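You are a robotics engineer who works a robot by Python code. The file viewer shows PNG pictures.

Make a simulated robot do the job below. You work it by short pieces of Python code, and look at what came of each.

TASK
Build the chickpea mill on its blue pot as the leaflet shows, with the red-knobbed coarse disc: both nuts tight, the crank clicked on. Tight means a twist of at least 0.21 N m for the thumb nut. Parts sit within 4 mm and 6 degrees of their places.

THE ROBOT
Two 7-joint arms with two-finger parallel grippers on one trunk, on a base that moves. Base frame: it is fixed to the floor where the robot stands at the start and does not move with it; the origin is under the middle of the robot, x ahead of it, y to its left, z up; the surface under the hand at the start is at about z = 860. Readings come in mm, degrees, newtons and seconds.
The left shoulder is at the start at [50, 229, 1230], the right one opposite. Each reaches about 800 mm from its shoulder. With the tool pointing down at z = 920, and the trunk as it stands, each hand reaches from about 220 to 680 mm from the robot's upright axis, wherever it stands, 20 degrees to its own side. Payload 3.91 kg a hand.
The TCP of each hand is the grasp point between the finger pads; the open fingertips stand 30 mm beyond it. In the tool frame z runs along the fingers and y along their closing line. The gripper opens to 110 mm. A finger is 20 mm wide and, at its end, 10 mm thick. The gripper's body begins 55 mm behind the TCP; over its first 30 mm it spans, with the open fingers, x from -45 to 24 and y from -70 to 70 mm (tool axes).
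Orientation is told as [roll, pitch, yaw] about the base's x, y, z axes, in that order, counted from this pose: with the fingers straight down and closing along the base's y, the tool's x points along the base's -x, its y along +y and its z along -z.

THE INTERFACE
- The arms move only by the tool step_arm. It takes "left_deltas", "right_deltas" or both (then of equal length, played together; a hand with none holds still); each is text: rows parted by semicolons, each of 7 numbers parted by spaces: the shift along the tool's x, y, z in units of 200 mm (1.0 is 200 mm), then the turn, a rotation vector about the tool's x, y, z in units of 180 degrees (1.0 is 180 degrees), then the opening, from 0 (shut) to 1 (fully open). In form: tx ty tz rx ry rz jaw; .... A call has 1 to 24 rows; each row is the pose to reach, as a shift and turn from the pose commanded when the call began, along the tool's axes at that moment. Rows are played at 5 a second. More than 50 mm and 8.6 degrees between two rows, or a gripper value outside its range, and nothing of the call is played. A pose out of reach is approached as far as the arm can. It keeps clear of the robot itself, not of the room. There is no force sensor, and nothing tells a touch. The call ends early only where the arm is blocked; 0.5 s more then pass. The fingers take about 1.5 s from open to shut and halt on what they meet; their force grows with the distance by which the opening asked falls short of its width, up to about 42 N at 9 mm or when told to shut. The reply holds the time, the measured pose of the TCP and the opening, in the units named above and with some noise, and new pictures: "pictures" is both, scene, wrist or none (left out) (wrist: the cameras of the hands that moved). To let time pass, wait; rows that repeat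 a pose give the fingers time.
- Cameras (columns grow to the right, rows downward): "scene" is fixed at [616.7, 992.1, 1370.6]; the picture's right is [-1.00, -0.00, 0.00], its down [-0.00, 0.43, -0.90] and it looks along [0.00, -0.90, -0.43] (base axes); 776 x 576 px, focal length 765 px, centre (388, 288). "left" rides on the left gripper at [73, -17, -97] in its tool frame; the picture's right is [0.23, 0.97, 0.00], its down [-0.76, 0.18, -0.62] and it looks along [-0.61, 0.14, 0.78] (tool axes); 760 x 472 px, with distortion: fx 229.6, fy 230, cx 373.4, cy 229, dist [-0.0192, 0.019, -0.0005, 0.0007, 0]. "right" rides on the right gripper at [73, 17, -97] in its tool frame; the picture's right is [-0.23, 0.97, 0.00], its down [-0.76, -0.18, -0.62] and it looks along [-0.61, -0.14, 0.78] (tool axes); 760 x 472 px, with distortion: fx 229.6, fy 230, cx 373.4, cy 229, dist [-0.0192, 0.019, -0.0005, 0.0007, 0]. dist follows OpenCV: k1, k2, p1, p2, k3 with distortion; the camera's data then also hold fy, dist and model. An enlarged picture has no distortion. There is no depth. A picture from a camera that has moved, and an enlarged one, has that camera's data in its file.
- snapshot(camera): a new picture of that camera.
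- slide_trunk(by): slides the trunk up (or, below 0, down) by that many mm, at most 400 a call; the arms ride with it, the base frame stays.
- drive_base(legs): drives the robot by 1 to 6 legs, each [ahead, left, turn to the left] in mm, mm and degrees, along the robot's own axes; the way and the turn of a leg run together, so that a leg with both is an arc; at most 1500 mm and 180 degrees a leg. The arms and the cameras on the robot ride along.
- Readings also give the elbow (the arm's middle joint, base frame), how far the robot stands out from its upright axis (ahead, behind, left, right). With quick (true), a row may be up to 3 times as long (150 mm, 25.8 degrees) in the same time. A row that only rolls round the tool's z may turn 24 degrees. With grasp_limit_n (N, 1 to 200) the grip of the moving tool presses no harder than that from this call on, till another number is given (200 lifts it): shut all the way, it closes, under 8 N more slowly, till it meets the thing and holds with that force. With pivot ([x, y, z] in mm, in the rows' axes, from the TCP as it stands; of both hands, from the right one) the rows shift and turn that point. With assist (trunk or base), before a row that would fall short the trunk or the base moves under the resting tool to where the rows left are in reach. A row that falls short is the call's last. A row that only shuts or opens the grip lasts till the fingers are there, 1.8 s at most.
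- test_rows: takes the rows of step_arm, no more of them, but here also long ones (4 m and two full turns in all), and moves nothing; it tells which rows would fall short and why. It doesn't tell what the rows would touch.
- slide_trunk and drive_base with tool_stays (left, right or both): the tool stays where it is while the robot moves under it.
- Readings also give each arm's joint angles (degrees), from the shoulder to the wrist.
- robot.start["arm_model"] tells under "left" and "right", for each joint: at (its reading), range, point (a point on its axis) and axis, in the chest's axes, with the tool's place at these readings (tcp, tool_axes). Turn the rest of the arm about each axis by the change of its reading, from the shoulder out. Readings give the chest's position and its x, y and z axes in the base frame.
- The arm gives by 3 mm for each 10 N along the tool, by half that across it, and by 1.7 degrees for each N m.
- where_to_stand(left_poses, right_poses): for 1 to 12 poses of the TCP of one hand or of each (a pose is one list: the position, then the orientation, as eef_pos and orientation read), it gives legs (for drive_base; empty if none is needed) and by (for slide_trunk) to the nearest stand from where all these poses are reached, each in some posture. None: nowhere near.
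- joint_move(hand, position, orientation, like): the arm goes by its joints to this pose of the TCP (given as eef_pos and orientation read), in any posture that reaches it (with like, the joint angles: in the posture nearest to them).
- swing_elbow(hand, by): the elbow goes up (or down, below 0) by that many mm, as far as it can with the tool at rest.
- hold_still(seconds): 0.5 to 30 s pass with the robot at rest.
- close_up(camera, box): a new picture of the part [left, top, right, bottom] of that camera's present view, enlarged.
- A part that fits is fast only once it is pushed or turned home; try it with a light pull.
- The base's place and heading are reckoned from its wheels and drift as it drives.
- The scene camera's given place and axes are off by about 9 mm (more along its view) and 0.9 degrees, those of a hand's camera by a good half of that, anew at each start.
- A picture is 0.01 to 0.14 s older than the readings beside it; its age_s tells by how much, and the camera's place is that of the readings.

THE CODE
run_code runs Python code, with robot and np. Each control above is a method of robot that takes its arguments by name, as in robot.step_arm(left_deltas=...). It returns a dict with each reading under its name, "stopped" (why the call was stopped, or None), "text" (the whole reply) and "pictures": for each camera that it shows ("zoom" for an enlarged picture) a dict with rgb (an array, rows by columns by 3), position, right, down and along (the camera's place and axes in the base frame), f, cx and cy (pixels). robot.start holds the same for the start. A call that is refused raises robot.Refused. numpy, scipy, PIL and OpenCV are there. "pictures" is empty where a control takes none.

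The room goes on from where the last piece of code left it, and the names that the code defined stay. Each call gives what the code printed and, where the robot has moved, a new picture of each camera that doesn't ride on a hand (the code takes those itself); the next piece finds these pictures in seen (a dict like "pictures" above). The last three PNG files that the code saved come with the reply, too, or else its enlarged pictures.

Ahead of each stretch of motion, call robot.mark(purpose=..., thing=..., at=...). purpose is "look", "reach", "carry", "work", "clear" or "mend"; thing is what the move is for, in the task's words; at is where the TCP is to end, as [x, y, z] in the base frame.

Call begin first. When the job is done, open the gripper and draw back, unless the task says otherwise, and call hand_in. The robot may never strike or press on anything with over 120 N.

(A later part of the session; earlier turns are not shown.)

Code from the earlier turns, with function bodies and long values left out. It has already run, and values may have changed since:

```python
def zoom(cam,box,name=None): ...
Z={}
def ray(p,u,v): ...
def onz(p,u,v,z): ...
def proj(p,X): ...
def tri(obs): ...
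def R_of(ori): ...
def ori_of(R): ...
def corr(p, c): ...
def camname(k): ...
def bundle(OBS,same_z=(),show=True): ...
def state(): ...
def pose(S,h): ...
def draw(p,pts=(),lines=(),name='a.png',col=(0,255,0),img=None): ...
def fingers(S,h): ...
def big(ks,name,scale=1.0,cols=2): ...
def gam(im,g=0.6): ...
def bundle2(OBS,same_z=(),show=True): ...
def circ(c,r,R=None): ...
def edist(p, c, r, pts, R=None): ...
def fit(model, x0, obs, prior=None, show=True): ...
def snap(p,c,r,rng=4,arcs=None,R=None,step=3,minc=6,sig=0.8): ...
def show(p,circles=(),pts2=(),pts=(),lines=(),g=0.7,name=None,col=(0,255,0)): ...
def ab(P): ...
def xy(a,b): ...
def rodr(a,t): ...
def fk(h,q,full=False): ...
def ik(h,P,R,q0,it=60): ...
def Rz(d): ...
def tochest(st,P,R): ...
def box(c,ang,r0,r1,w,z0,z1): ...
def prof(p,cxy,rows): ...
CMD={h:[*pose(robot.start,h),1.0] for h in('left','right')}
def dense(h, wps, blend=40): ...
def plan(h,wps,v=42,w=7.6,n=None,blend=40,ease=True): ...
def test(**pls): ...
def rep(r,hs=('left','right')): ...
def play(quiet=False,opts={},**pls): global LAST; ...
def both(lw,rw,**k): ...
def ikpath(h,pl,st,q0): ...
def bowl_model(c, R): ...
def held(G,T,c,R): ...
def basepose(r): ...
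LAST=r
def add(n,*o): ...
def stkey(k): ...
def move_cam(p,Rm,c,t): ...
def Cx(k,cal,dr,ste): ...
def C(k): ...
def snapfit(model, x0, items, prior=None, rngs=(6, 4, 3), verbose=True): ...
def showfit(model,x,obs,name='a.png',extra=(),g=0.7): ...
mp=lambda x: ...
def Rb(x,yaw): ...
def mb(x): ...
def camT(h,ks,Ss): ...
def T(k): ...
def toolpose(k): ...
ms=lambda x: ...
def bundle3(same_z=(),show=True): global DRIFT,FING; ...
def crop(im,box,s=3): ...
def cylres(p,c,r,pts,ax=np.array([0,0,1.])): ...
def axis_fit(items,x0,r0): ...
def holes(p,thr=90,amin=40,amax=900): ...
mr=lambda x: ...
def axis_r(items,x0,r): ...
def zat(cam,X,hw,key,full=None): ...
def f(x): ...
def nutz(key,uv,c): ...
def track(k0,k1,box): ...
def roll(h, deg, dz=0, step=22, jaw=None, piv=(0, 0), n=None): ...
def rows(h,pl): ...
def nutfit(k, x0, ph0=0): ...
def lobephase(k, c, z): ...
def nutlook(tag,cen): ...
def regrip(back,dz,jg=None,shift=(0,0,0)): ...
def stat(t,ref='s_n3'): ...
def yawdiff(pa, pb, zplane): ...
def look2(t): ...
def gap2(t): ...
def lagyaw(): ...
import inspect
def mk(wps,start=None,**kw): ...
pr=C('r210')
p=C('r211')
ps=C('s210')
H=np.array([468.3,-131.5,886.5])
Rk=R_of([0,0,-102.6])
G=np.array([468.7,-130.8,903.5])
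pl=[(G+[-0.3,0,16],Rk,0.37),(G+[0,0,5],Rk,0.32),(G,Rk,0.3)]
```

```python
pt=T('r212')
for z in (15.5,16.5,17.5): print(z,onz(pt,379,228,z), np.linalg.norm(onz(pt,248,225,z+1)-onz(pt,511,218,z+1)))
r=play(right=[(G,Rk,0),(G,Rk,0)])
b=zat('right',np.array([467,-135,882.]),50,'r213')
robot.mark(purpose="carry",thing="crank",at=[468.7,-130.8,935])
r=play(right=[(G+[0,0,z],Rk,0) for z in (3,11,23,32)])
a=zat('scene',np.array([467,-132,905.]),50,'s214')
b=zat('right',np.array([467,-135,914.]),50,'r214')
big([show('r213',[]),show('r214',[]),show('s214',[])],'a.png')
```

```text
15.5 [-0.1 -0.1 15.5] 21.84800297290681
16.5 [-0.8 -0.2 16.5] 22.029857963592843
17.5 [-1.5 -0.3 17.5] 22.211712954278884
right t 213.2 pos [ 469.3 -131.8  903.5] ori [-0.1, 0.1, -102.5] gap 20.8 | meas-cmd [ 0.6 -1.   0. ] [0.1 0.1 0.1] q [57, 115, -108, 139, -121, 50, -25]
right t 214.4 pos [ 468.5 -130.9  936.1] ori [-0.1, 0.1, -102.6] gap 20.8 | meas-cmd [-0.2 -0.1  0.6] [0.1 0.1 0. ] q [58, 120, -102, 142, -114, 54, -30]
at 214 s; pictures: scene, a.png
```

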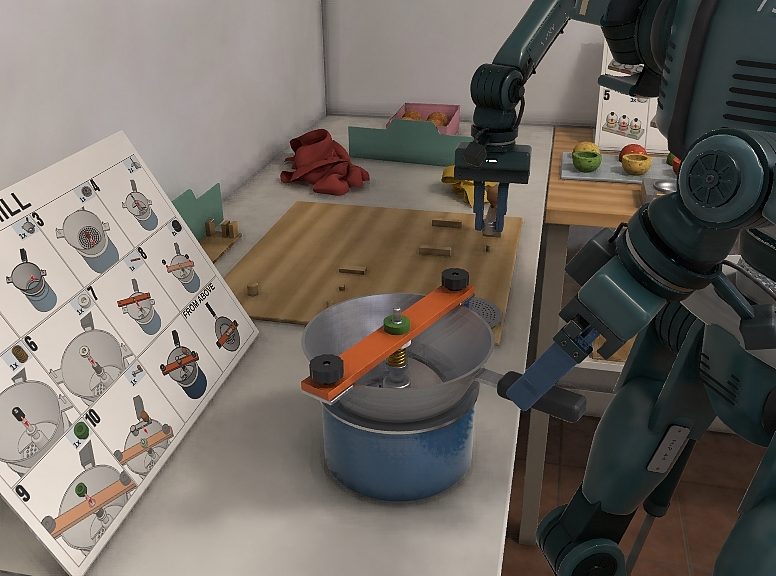

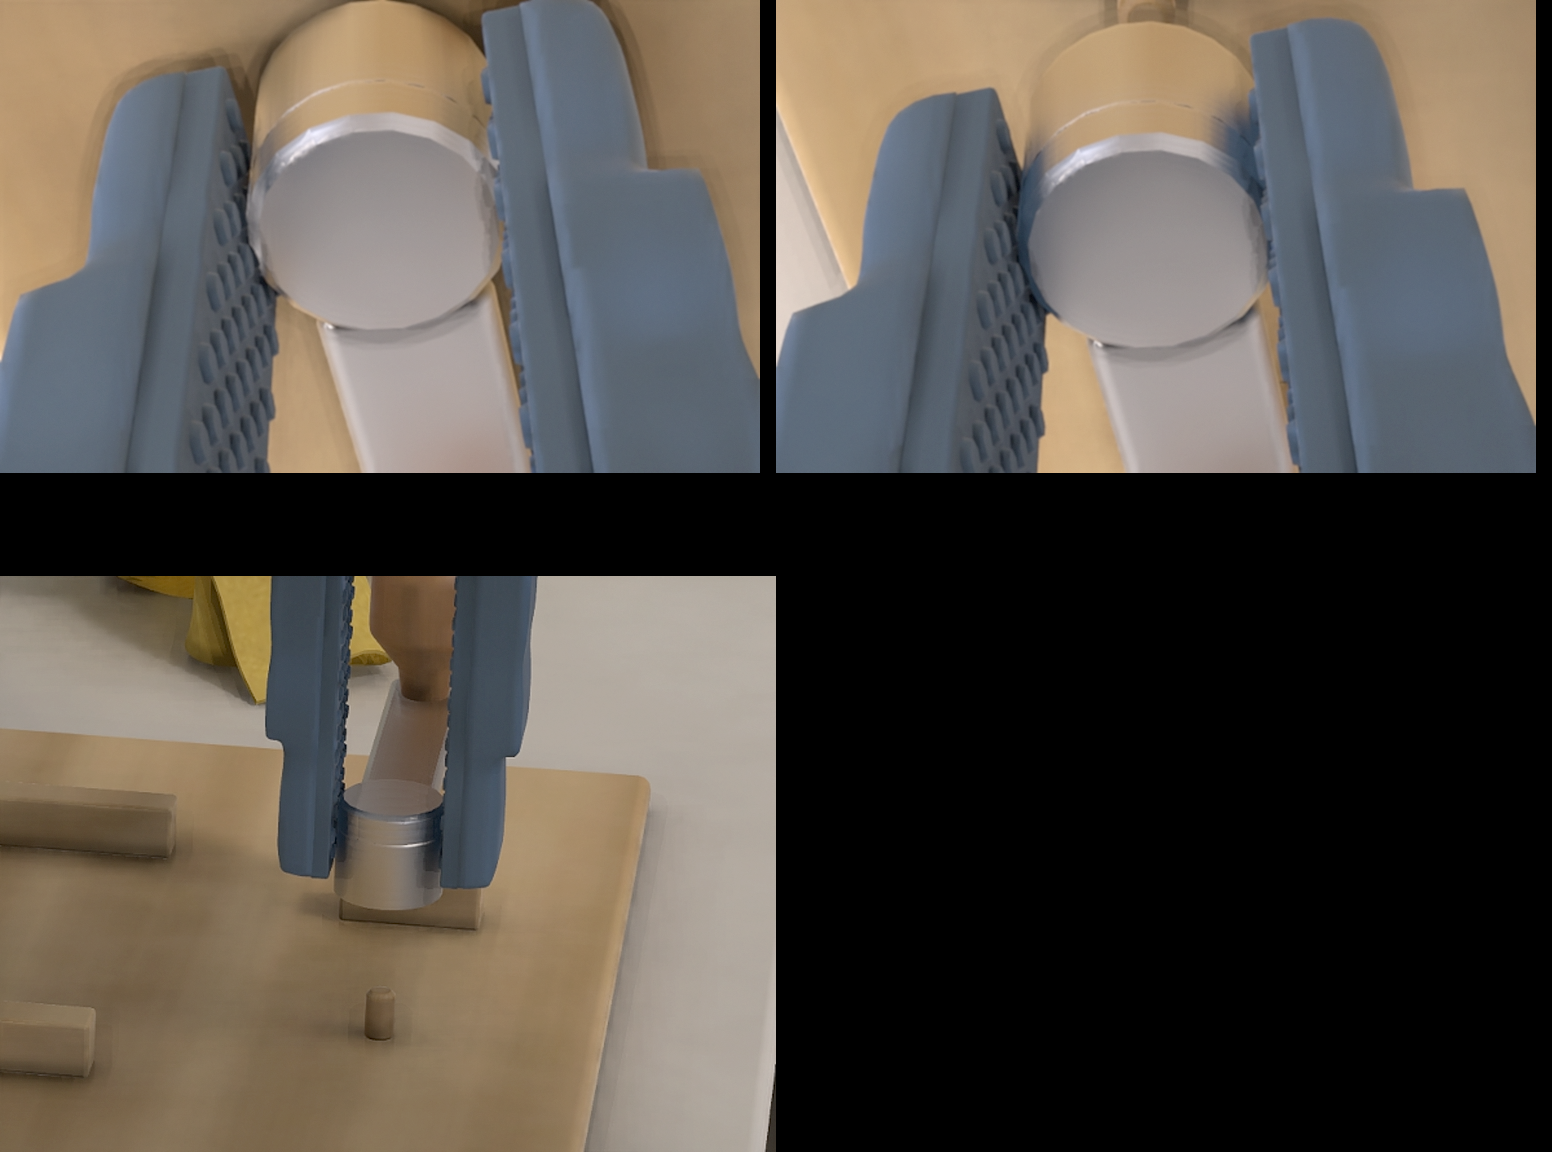

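```python
pt=T('r214')
for z in (16.5,): print(z,onz(pt,371,247,z))
A=np.array([616.0,360.8,1073.])
wps=[((545,-80,975),[0,0,-75],0,50),((597,130,1066),[0,0,-15],0,80),((613,320,1090),[0,0,42],0,30),(A,[0,0,54.4],0)]
pl=plan('right',wps,w=8.2)
print(len(pl))
for p in pl: print(np.round(p[0],1),np.round(ori_of(p[1]),1))
t=test(right=pl)
```

```text
16.5 [-0.8 -0.2 16.5]
21
[ 480.8 -122.8  941.7] [  0.    0.  -98.2]
[ 502.7 -108.2  953.1] [  0.    0.  -90.3]
[523.1 -92.5 964.4] [  0.    0.  -82.4]
[539.3 -73.7 975.7] [  0.    0.  -74.5]
[551.6 -49.8 987.8] [  0.    0.  -66.5]
[559.2 -22.6 999.9] [  0.    0.  -58.6]
[ 566.1    5.2 1011.9] [  0.    0.  -50.7]
[ 573.    32.9 1023.9] [  0.    0.  -42.7]
[ 579.8   60.7 1036. ] [  0.    0.  -34.8]
[ 586.2   88.8 1047.1] [  0.    0.  -26.9]
[ 591.8  117.4 1056.6] [  0.    0.  -18.9]
[ 596.2  144.6 1064. ] [  0.   0. -11.]
[ 599.7  170.2 1069.7] [ 0.   0.  -3.1]
[ 602.5  196.2 1074.2] [0.  0.  4.8]
[ 604.8  222.6 1077.7] [ 0.   0.  12.8]
[ 607.  249. 1081.] [ 0.   0.  20.7]
[ 609.2  275.4 1084.4] [ 0.   0.  28.6]
[ 611.5  301.8 1087.1] [ 0.   0.  36.6]
[ 613.5  327.9 1084.7] [ 0.   0.  44.5]
[ 615.2  350.4 1077.3] [ 0.   0.  51.2]
[ 616.   360.8 1073. ] [ 0.   0.  54.4]
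every row is in reach
at 214 s; pictures: scene
```

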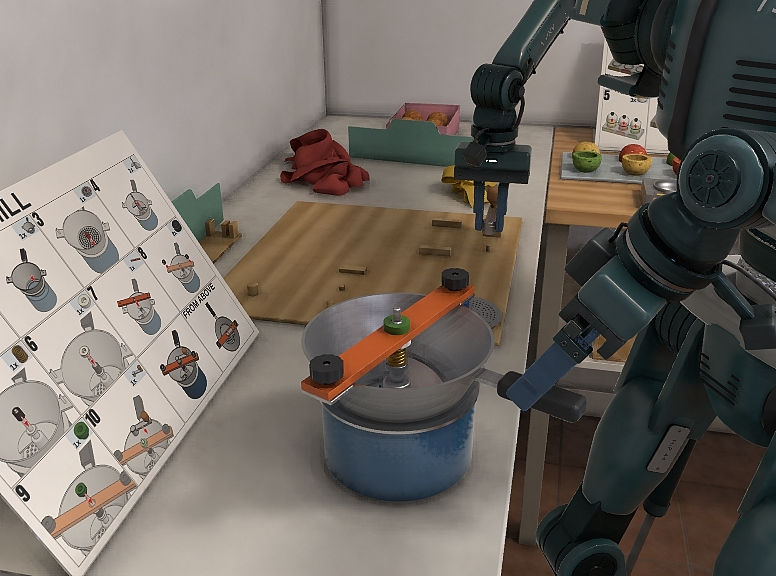

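```python
A=np.array([615.2,360.4,1073.])
wps[-1]=(A,[0,0,54.4],0)
pl=plan('right',wps,w=8.2)
robot.mark(purpose="carry",thing="crank",at=[615.2,360.4,1051])
r=play(right=pl)
a=zat('scene',np.array([615.4,361,1033.]),40,'s215')
b=zat('left',np.array([615.4,361,1033.]),50,'l215')
c=zat('right',np.array([615.4,361,1045.]),50,'r215')
big([show('s215',[]),show('l215',[]),show('r215',[])],'a.png')
```

```text
right t 219.0 pos [ 615.   359.1 1073.1] ori [-0.2, 0.1, 54.4] gap 20.8 | meas-cmd [-0.2 -1.3  0.1] [-0.2 -0.1  0. ] q [88, 13, -82, 89, -92, 97, -139]
at 219 s; pictures: scene, a.png
```

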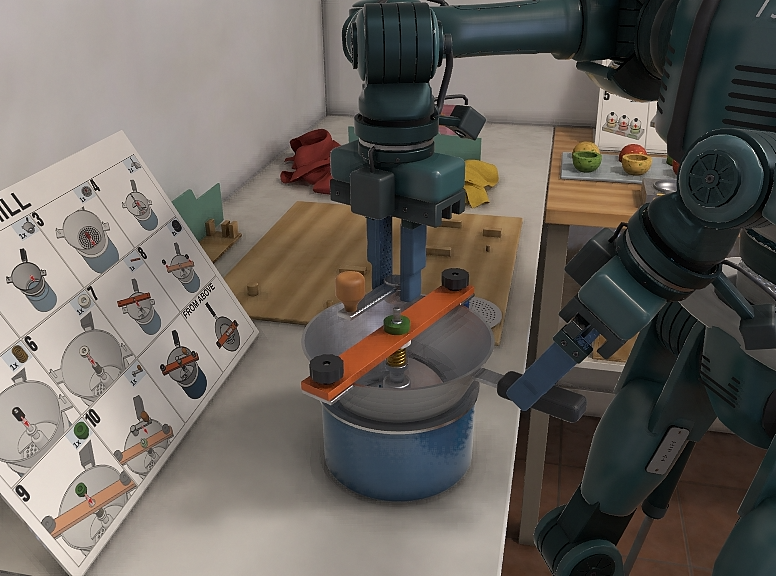

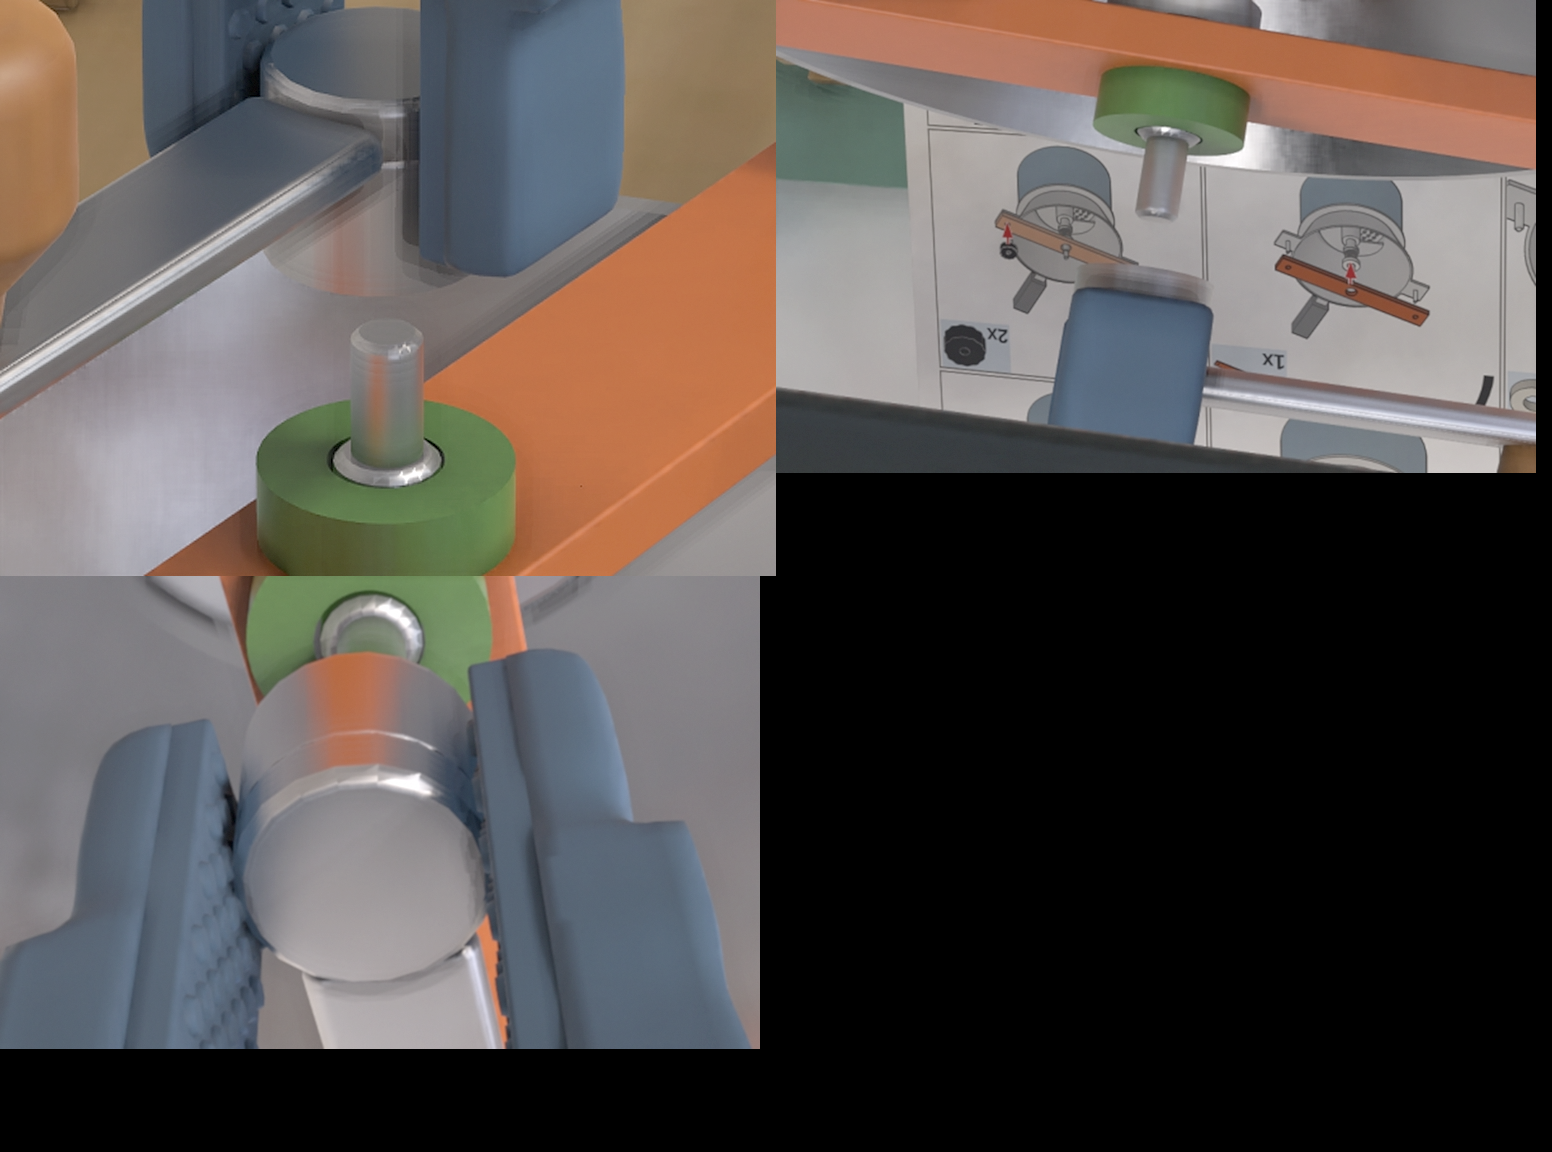

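```python
ps,pL=C('s215'),C('l215')
tipax=axis_fit([(ps,[(351,400),(424,400)]),(pL,[(362,200),(405,205)])],np.array([615.4,361]),3.6)
print('tip',tipax)
bushax=axis_fit([(ps,[(257,490),(516,490)]),(pL,[(319,105),(473,122)])],np.array([615.4,361]),12.5)
print('bush',bushax)
a=zat('scene',np.array([615.4,361,1043.]),22,'s216')
b=zat('left',np.array([615.4,361,1033.]),30,'l216')
big([show('s216',[],g=1.0),show('l216',[],g=1.0)],'a.png')
```

```text
tip (array([615.5, 360.7,   3.5]), array([ 0.,  0., -0., -0.]))
bush (array([615.6, 360.4,  12.6]), array([-0.1, -0.1,  0.1,  0.1]))
at 219 s; pictures: a.png
```

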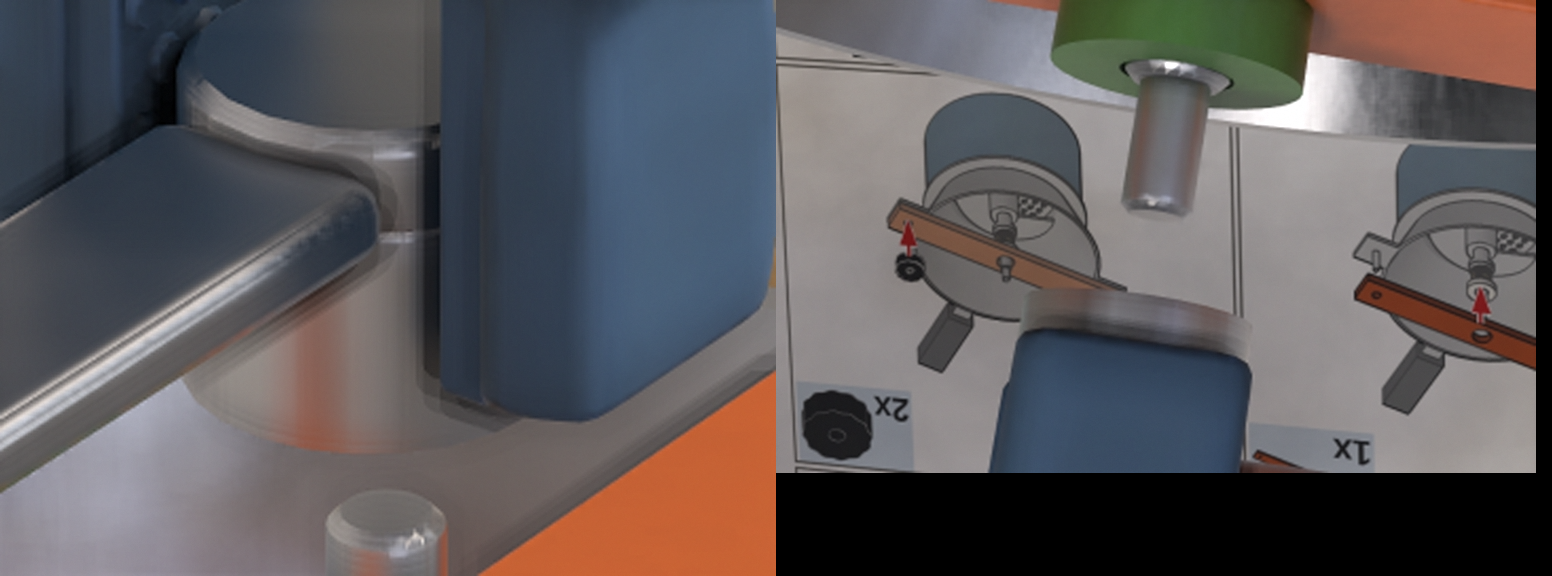

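```python
from scipy.optimize import least_squares
def raydist(p,u,v,c):
    a=onz(p,u,v,1000.); b=onz(p,u,v,1100.)
    d=(b-a)[:2]; d/=np.linalg.norm(d)
    w=np.array(c)-a[:2]
    return abs(w[0]*d[1]-w[1]*d[0])
def efit(obs,x0):
    s=least_squares(lambda x:[raydist(p,u,v,x[:2])-x[2] for p,u,v in obs],x0)
    return np.round(s.x,2).tolist(),np.round(s.fun,2).tolist()
ps,pL=C('s216'),C('l216')
print('hub',efit([(ps,177,85),(ps,182,372),(pL,247,310),(pL,475.5,333)],[615.5,360.7,11]))
print('tip',efit([(ps,326,560),(ps,447,560),(pL,347,190),(pL,420,195)],[615.5,360.7,3.5]))
pt=T('r215')
print('hub in tool',onz(pt,362,879-576,16.5))
# shaft's shoulder seen by the right camera, in tool frame
tz=LAST['right_eef_pos'][2]
for z in (57.5,58.5,59.5): print(z,onz(pt,370,640-576,z))
```

```text
hub ([616.4, 359.76, 10.95], [0.06, -0.06, 0.0, -0.0])
tip ([615.49, 360.53, 3.52], [-0.0, -0.0, 0.0, 0.0])
hub in tool [-0.7 -0.3 16.5]
57.5 [ 0.2  1.2 57.5]
58.5 [-0.3  1.1 58.5]
59.5 [-0.8  1.1 59.5]
at 219 s; pictures: none, as the robot has not moved
```

```python
Rc=CMD['right'][1].copy()
r=play(right=[(np.array([614.4,360.9,1069.]),Rc,0),(np.array([614.3,360.9,1066.5]),Rc,0)])
a=zat('scene',np.array([615.4,361,1037.]),22,'s217')
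b=zat('left',np.array([615.4,361,1031.]),30,'l217')
big([show('s217',[],g=1.0),show('l217',[],g=1.0)],'a.png')
```

```text
right t 219.8 pos [ 615.2  361.  1068.1] ori [-0.2, 0.0, 54.3] gap 20.8 | meas-cmd [0.9 0.1 1.6] [-0.1 -0.2 -0.1] q [87, 13, -83, 89, -93, 97, -139]
at 220 s; pictures: scene, a.png
```

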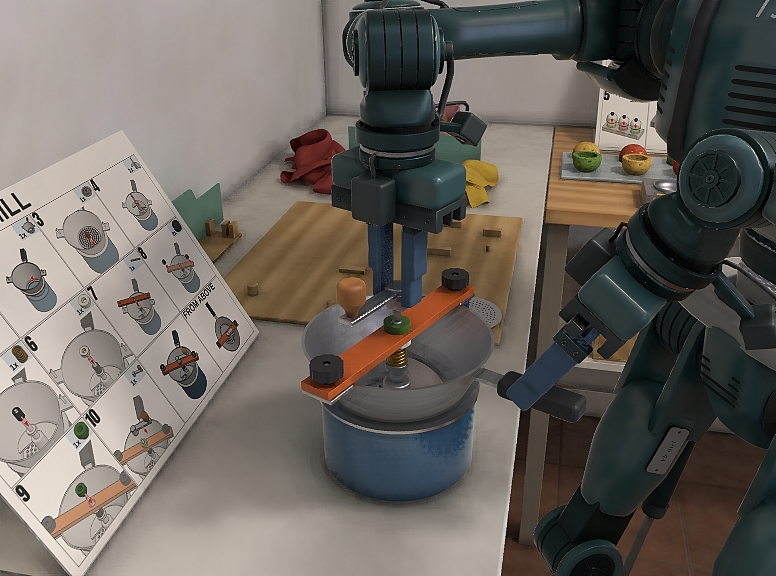

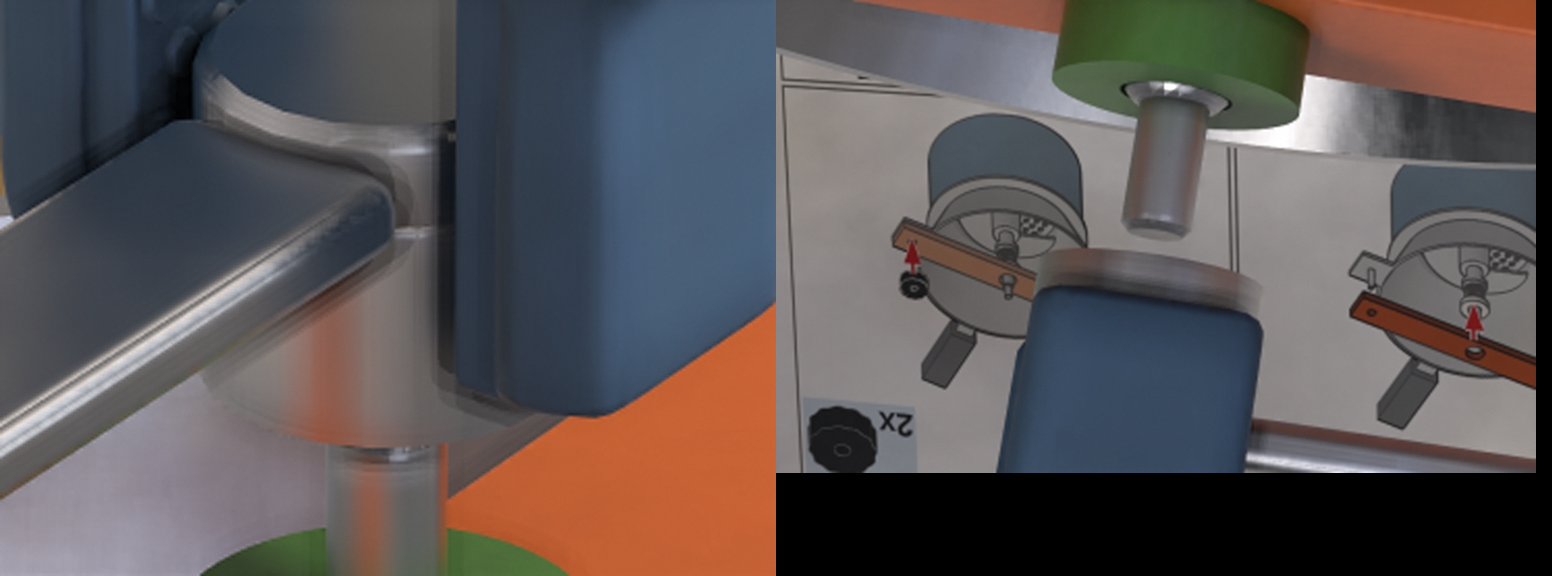

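```python
ps,pL=C('s217'),C('l217')
print('hub',efit([(ps,194,85),(ps,199,368),(pL,260,268),(pL,486,295)],[615.5,360.7,11]))
print('tip',efit([(ps,326.5,500),(ps,447,500),(pL,346.5,210),(pL,420,215)],[615.5,360.7,3.5]))
c=np.array([615.5,360.6])
for z in (1029,1030,1031,1032): print(z,proj(ps,np.array([c[0],c[1]+10.95,z])))
```

```text
hub ([615.33, 360.67, 11.08], [0.07, -0.07, 0.0, -0.0])
tip ([615.47, 360.48, 3.56], [-0.05, -0.05, 0.05, 0.05])
1029 [[387.5 495.2]]
1030 [[387.5 479.8]]
1031 [[387.5 464.5]]
1032 [[387.4 449.1]]
at 220 s; pictures: none, as the robot has not moved
```

```python
robot.mark(purpose="work",thing="crank",at=[614.4,360.8,1049])
r=play(right=[(np.array([614.4,360.8,z]),Rc,0) for z in (1063.5,1060,1056,1052.5,1050)])
a=zat('scene',np.array([615.4,361,1020.]),40,'s218')
b=zat('left',np.array([615.4,361,1020.]),36,'l218')
big([show('s218',[],g=0.9),show('l218',[],g=0.9)],'a.png')
```

```text
right t 221.0 pos [ 613.5  361.2 1053.2] ori [-0.2, -0.1, 54.2] gap 20.8 | meas-cmd [-0.9  0.4  3.2] [-0.  -0.2 -0.2] q [86, 13, -84, 90, -94, 95, -139]
at 221 s; pictures: scene, a.png
```

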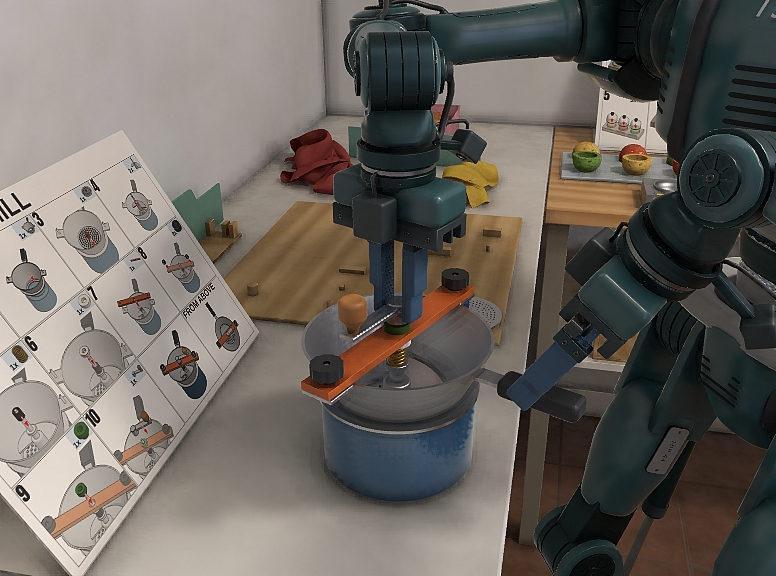

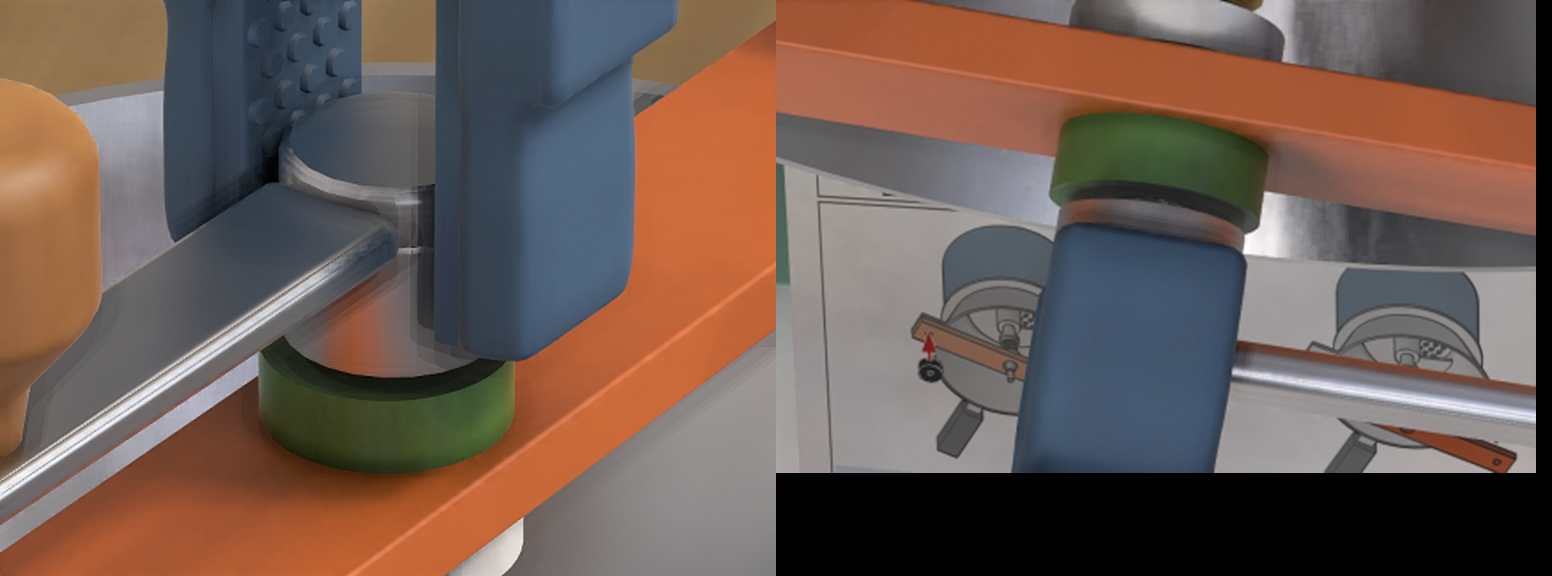

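```python
ps=C('s218')
for z in (1014.5,1015,1016,1017,1018): print(z,proj(ps,np.array([615.4,360.6+10.95,z])),proj(ps,np.array([615.4,360.6+12.6,z])))
r=play(right=[(np.array([614.5,360.7,z]),Rc,0) for z in (1048,1046)])
a=zat('scene',np.array([615.4,361,1020.]),40,'s219')
b=zat('left',np.array([615.4,361,1020.]),36,'l219')
big([show('s219',[],g=0.9),show('l219',[],g=0.9)],'a.png')
```

```text
1014.5 [[388.9 391.1]] [[389.  399.6]]
1015 [[388.9 386.6]] [[389.  395.1]]
1016 [[388.9 377.5]] [[389. 386.]]
1017 [[388.9 368.4]] [[389.  376.9]]
1018 [[388.8 359.4]] [[389.  367.8]]
right t 221.7 pos [ 614.9  362.5 1052.1] ori [-0.3, -0.1, 54.2] gap 20.8 | meas-cmd [0.4 1.8 6.1] [-0.1 -0.3 -0.2] q [86, 13, -84, 90, -94, 95, -139]
at 222 s; pictures: scene, a.png
```

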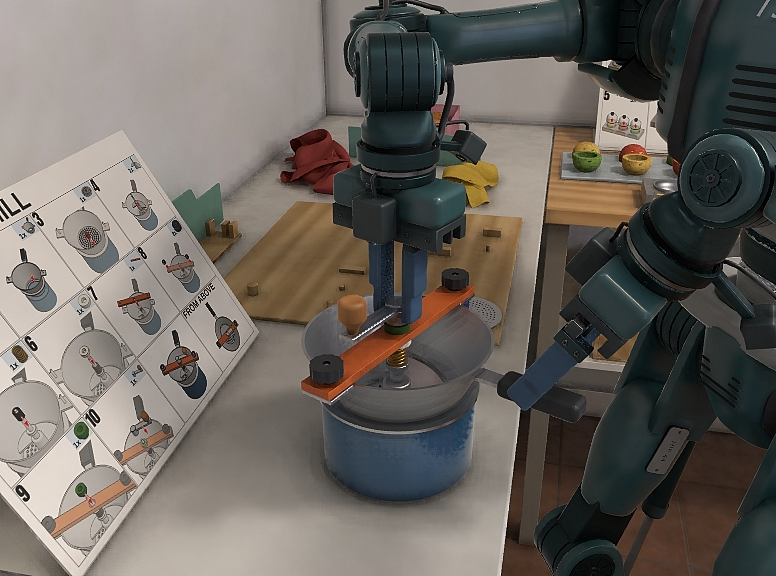

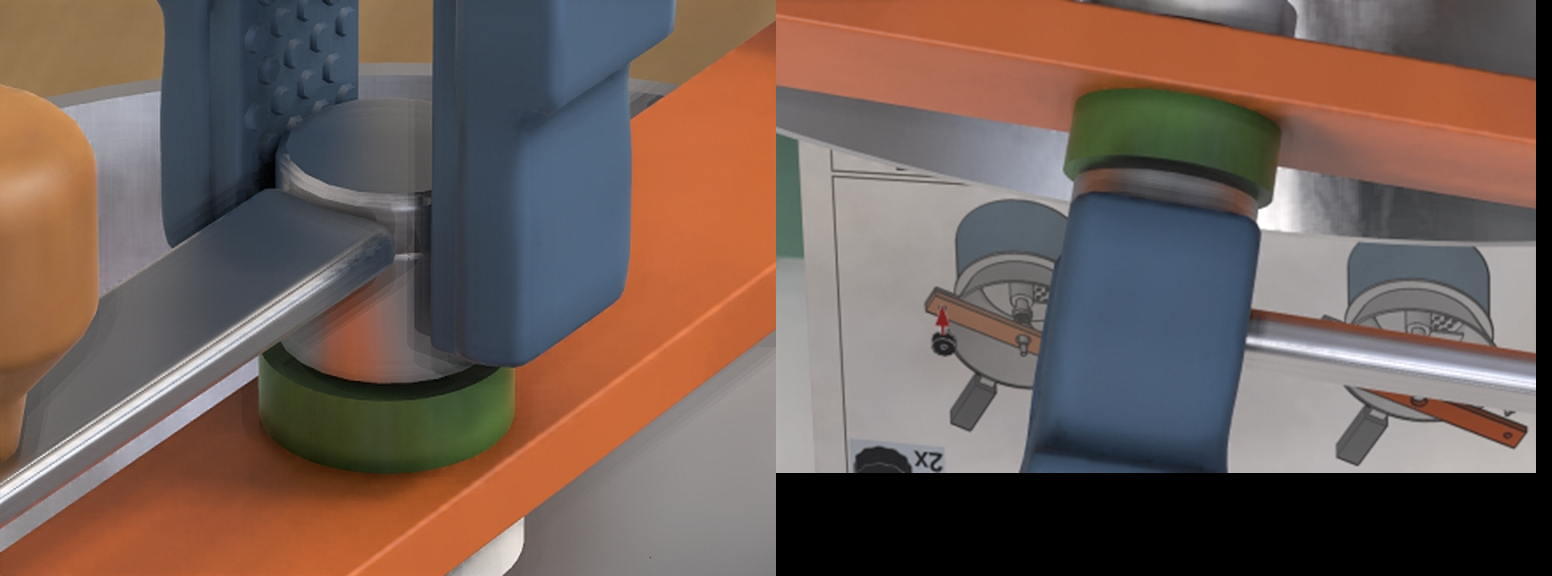

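```python
from PIL import Image
def circ(p,c,r,z,n=60):
    a=np.linspace(0,2*np.pi,n)
    return proj(p,np.stack([c[0]+r*np.cos(a),c[1]+r*np.sin(a),np.full(n,z)],1))
import cv2
def ov(key,items,box,s=3,g=0.9):
    p=C(key); im=np.array(Z[key]['rgb']).astype(np.uint8)
    im=(255*(im/255.)**g).astype(np.uint8)
    x0,y0,x1,y1=box
    im=cv2.resize(im[y0:y1,x0:x1],None,fx=s,fy=s,interpolation=cv2.INTER_CUBIC)
    for c,r,z,col in items:
        uv=(circ(p,c,r,z)-[x0,y0]+0.5)*s-0.5
        for q in uv: cv2.circle(im,(int(round(q[0])),int(round(q[1]))),1,col,-1)
    return im
c=np.array([615.5,360.5])
i1=ov('s215',[(c+[0.15,0],12.65,1014.4,(255,255,0)),(c,4.2,1015.3,(255,0,0)),(c,2.6,1028.9,(0,255,255))],(240,300,540,560),s=2.5)
i0=ov('s215',[],(240,300,540,560),s=2.5)
i2=ov('l217',[(c+[0.15,0],12.65,1014.4,(255,255,0)),(c,4.2,1015.3,(255,0,0)),(c,2.6,1028.9,(0,255,255))],(250,20,550,280),s=2.5)
i3=ov('l217',[],(250,20,550,280),s=2.5)
Image.fromarray(np.vstack([np.hstack([i0,i1]),np.hstack([i3,i2])])).save('a.png')
```

```text
at 222 s; pictures: a.png
```

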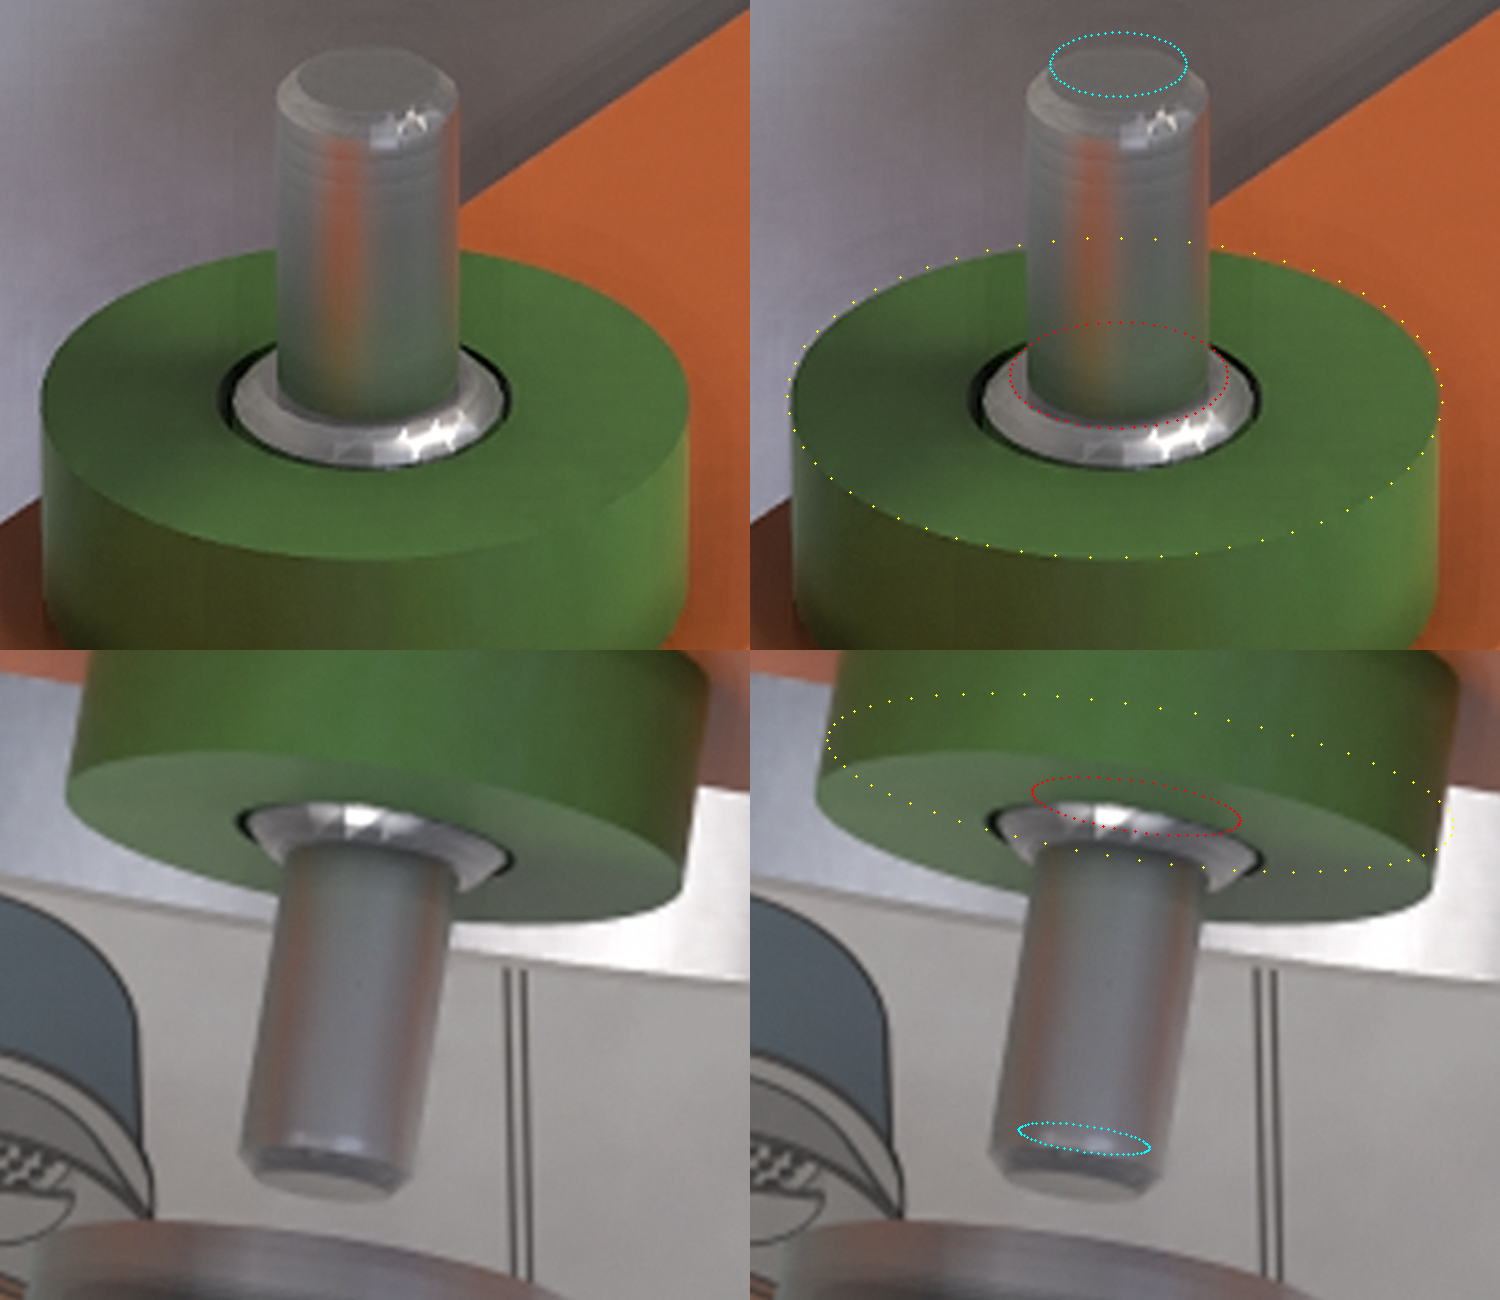

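```python
a=zat('scene',np.array([615.4,361,1017.]),20,'s220')
a=zat('scene',np.array([615.4,361,985.]),50,'s221')
r=play(right=[(np.array([614.4,360.3,1043.]),Rc,0)])
a=zat('scene',np.array([615.4,361,1017.]),20,'s222')
a=zat('scene',np.array([615.4,361,985.]),50,'s223')
big([show('s220',[],g=0.9),show('s222',[],g=0.9),show('s221',[],g=0.9),show('s223',[],g=0.9)],'a.png')
print(track('s220','s222',[200,150,440,380]),track('s220','s222',[150,420,620,560]))
```

```text
right t 222.1 pos [ 614.9  362.5 1052.1] ori [-0.3, -0.2, 54.2] gap 20.8 | meas-cmd [0.5 2.2 9.1] [-0.  -0.4 -0.2] q [86, 13, -84, 90, -94, 95, -139]
(array([0, 0]), 0.9980171918869019) (array([0, 0]), 0.9987170696258545)
at 222 s; pictures: scene, a.png
```

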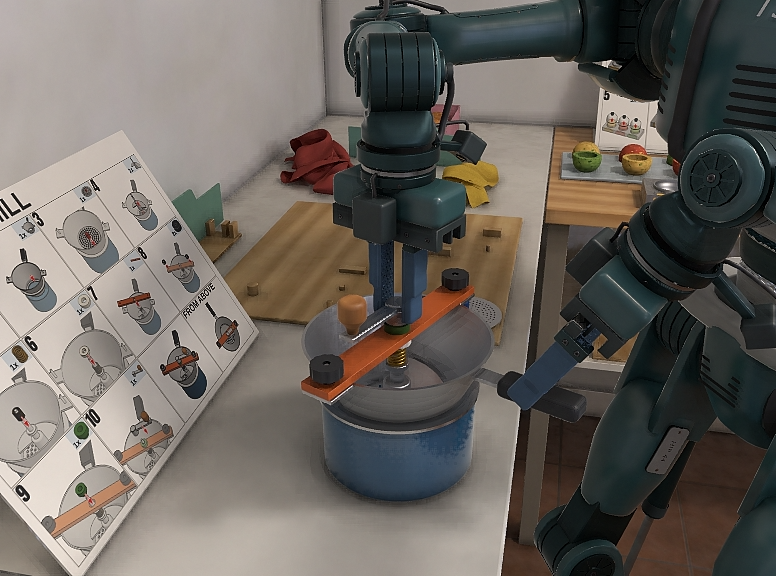

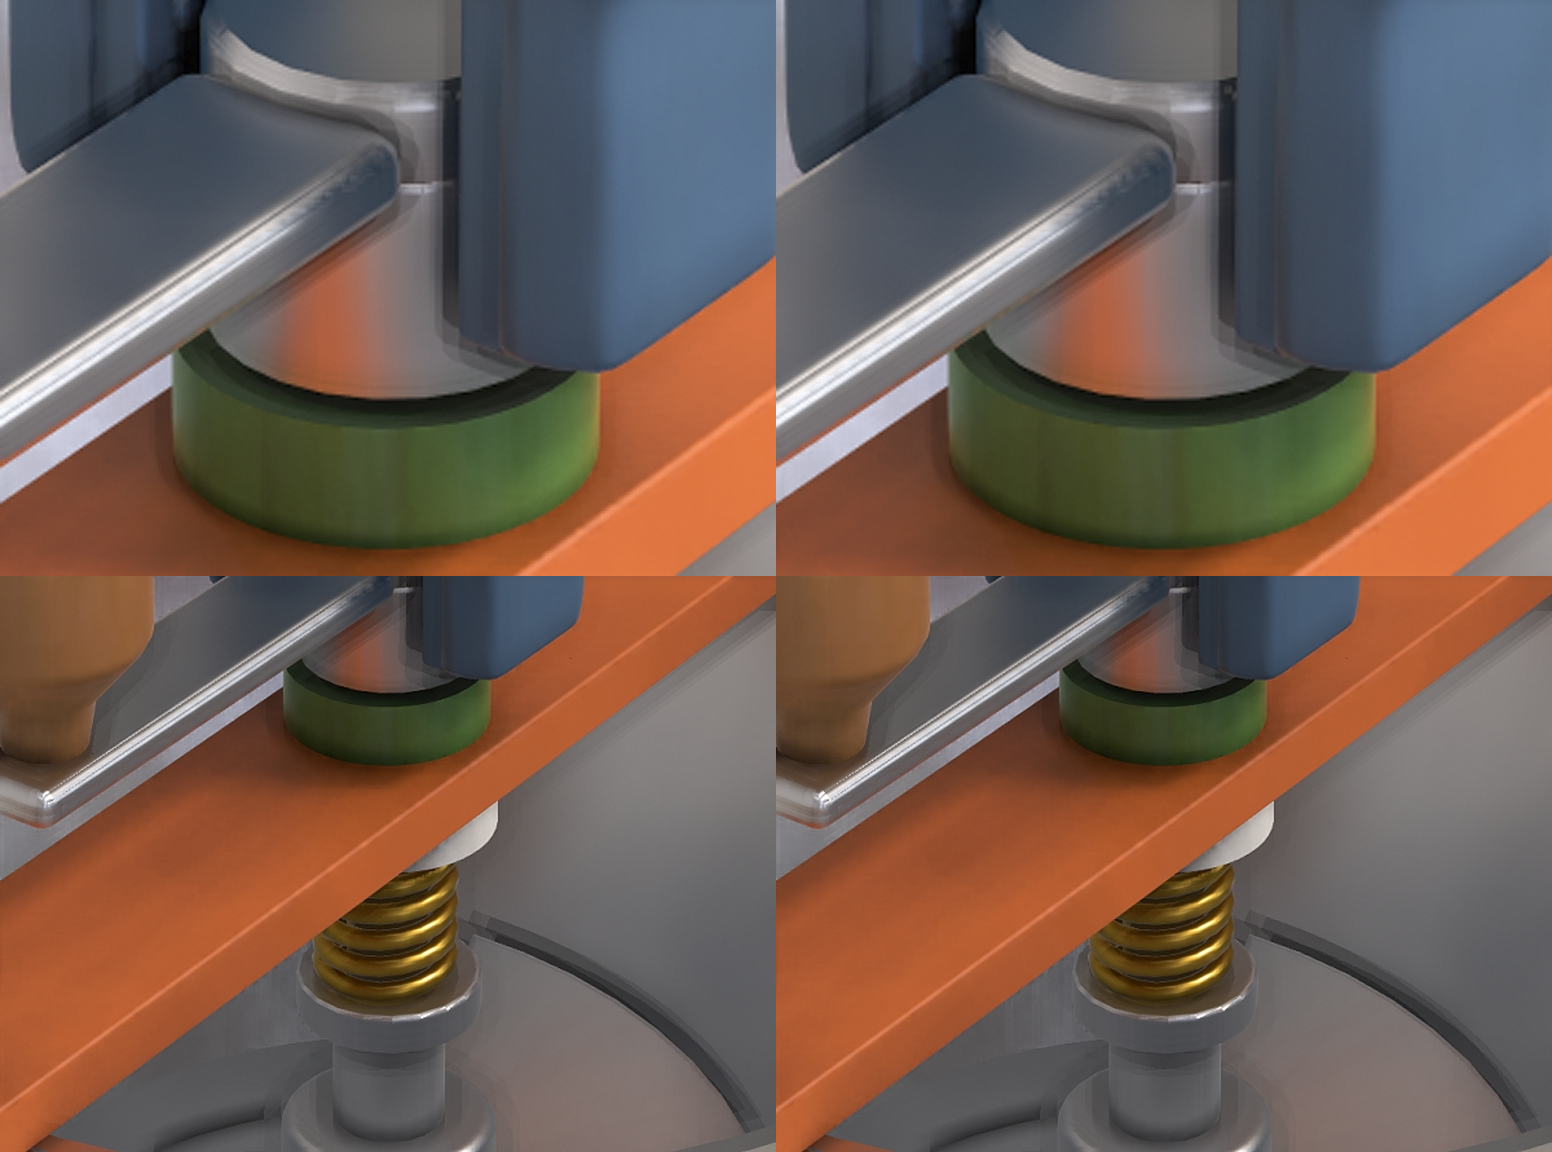

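```python
robot.mark(purpose="work",thing="crank",at=[614.6,360.9,1053.5])
r=play(right=[(np.array([614.5,360.7,1049.]),Rc,0),(np.array([614.6,360.9,1052.]),Rc,0),(np.array([614.6,360.9,1053.5]),Rc,0)])
a=zat('scene',np.array([615.4,361,1017.]),20,'s224')
a=zat('scene',np.array([615.4,361,985.]),50,'s225')
big([show('s222',[],g=0.9),show('s224',[],g=0.9),show('s223',[],g=0.9),show('s225',[],g=0.9)],'a.png')
print('hub',track('s222','s224',[200,150,440,380]),'bush',track('s222','s224',[150,450,620,560]))
print('hub',track('s223','s225',[230,10,420,100]),'collar',track('s223','s225',[295,400,490,480]),'blade',track('s223','s225',[560,360,740,520]),'bar',track('s223','s225',[0,300,280,570]))
```

```text
right t 223.0 pos [ 616.9  360.8 1051.6] ori [-0.2, 0.0, 54.2] gap 20.8 | meas-cmd [ 2.3 -0.1 -1.9] [-0.1 -0.2 -0.2] q [86, 13, -84, 89, -94, 96, -139]
hub (array([-4, -8]), 0.9945037364959717) bush (array([-1,  2]), 0.9945610165596008)
hub (array([-1, -4]), 0.9861416816711426) collar (array([-1, -4]), 0.9883428812026978) blade (array([ 2, -5]), 0.9953000545501709) bar (array([0, 0]), 0.9979346394538879)
at 223 s; pictures: scene, a.png
```

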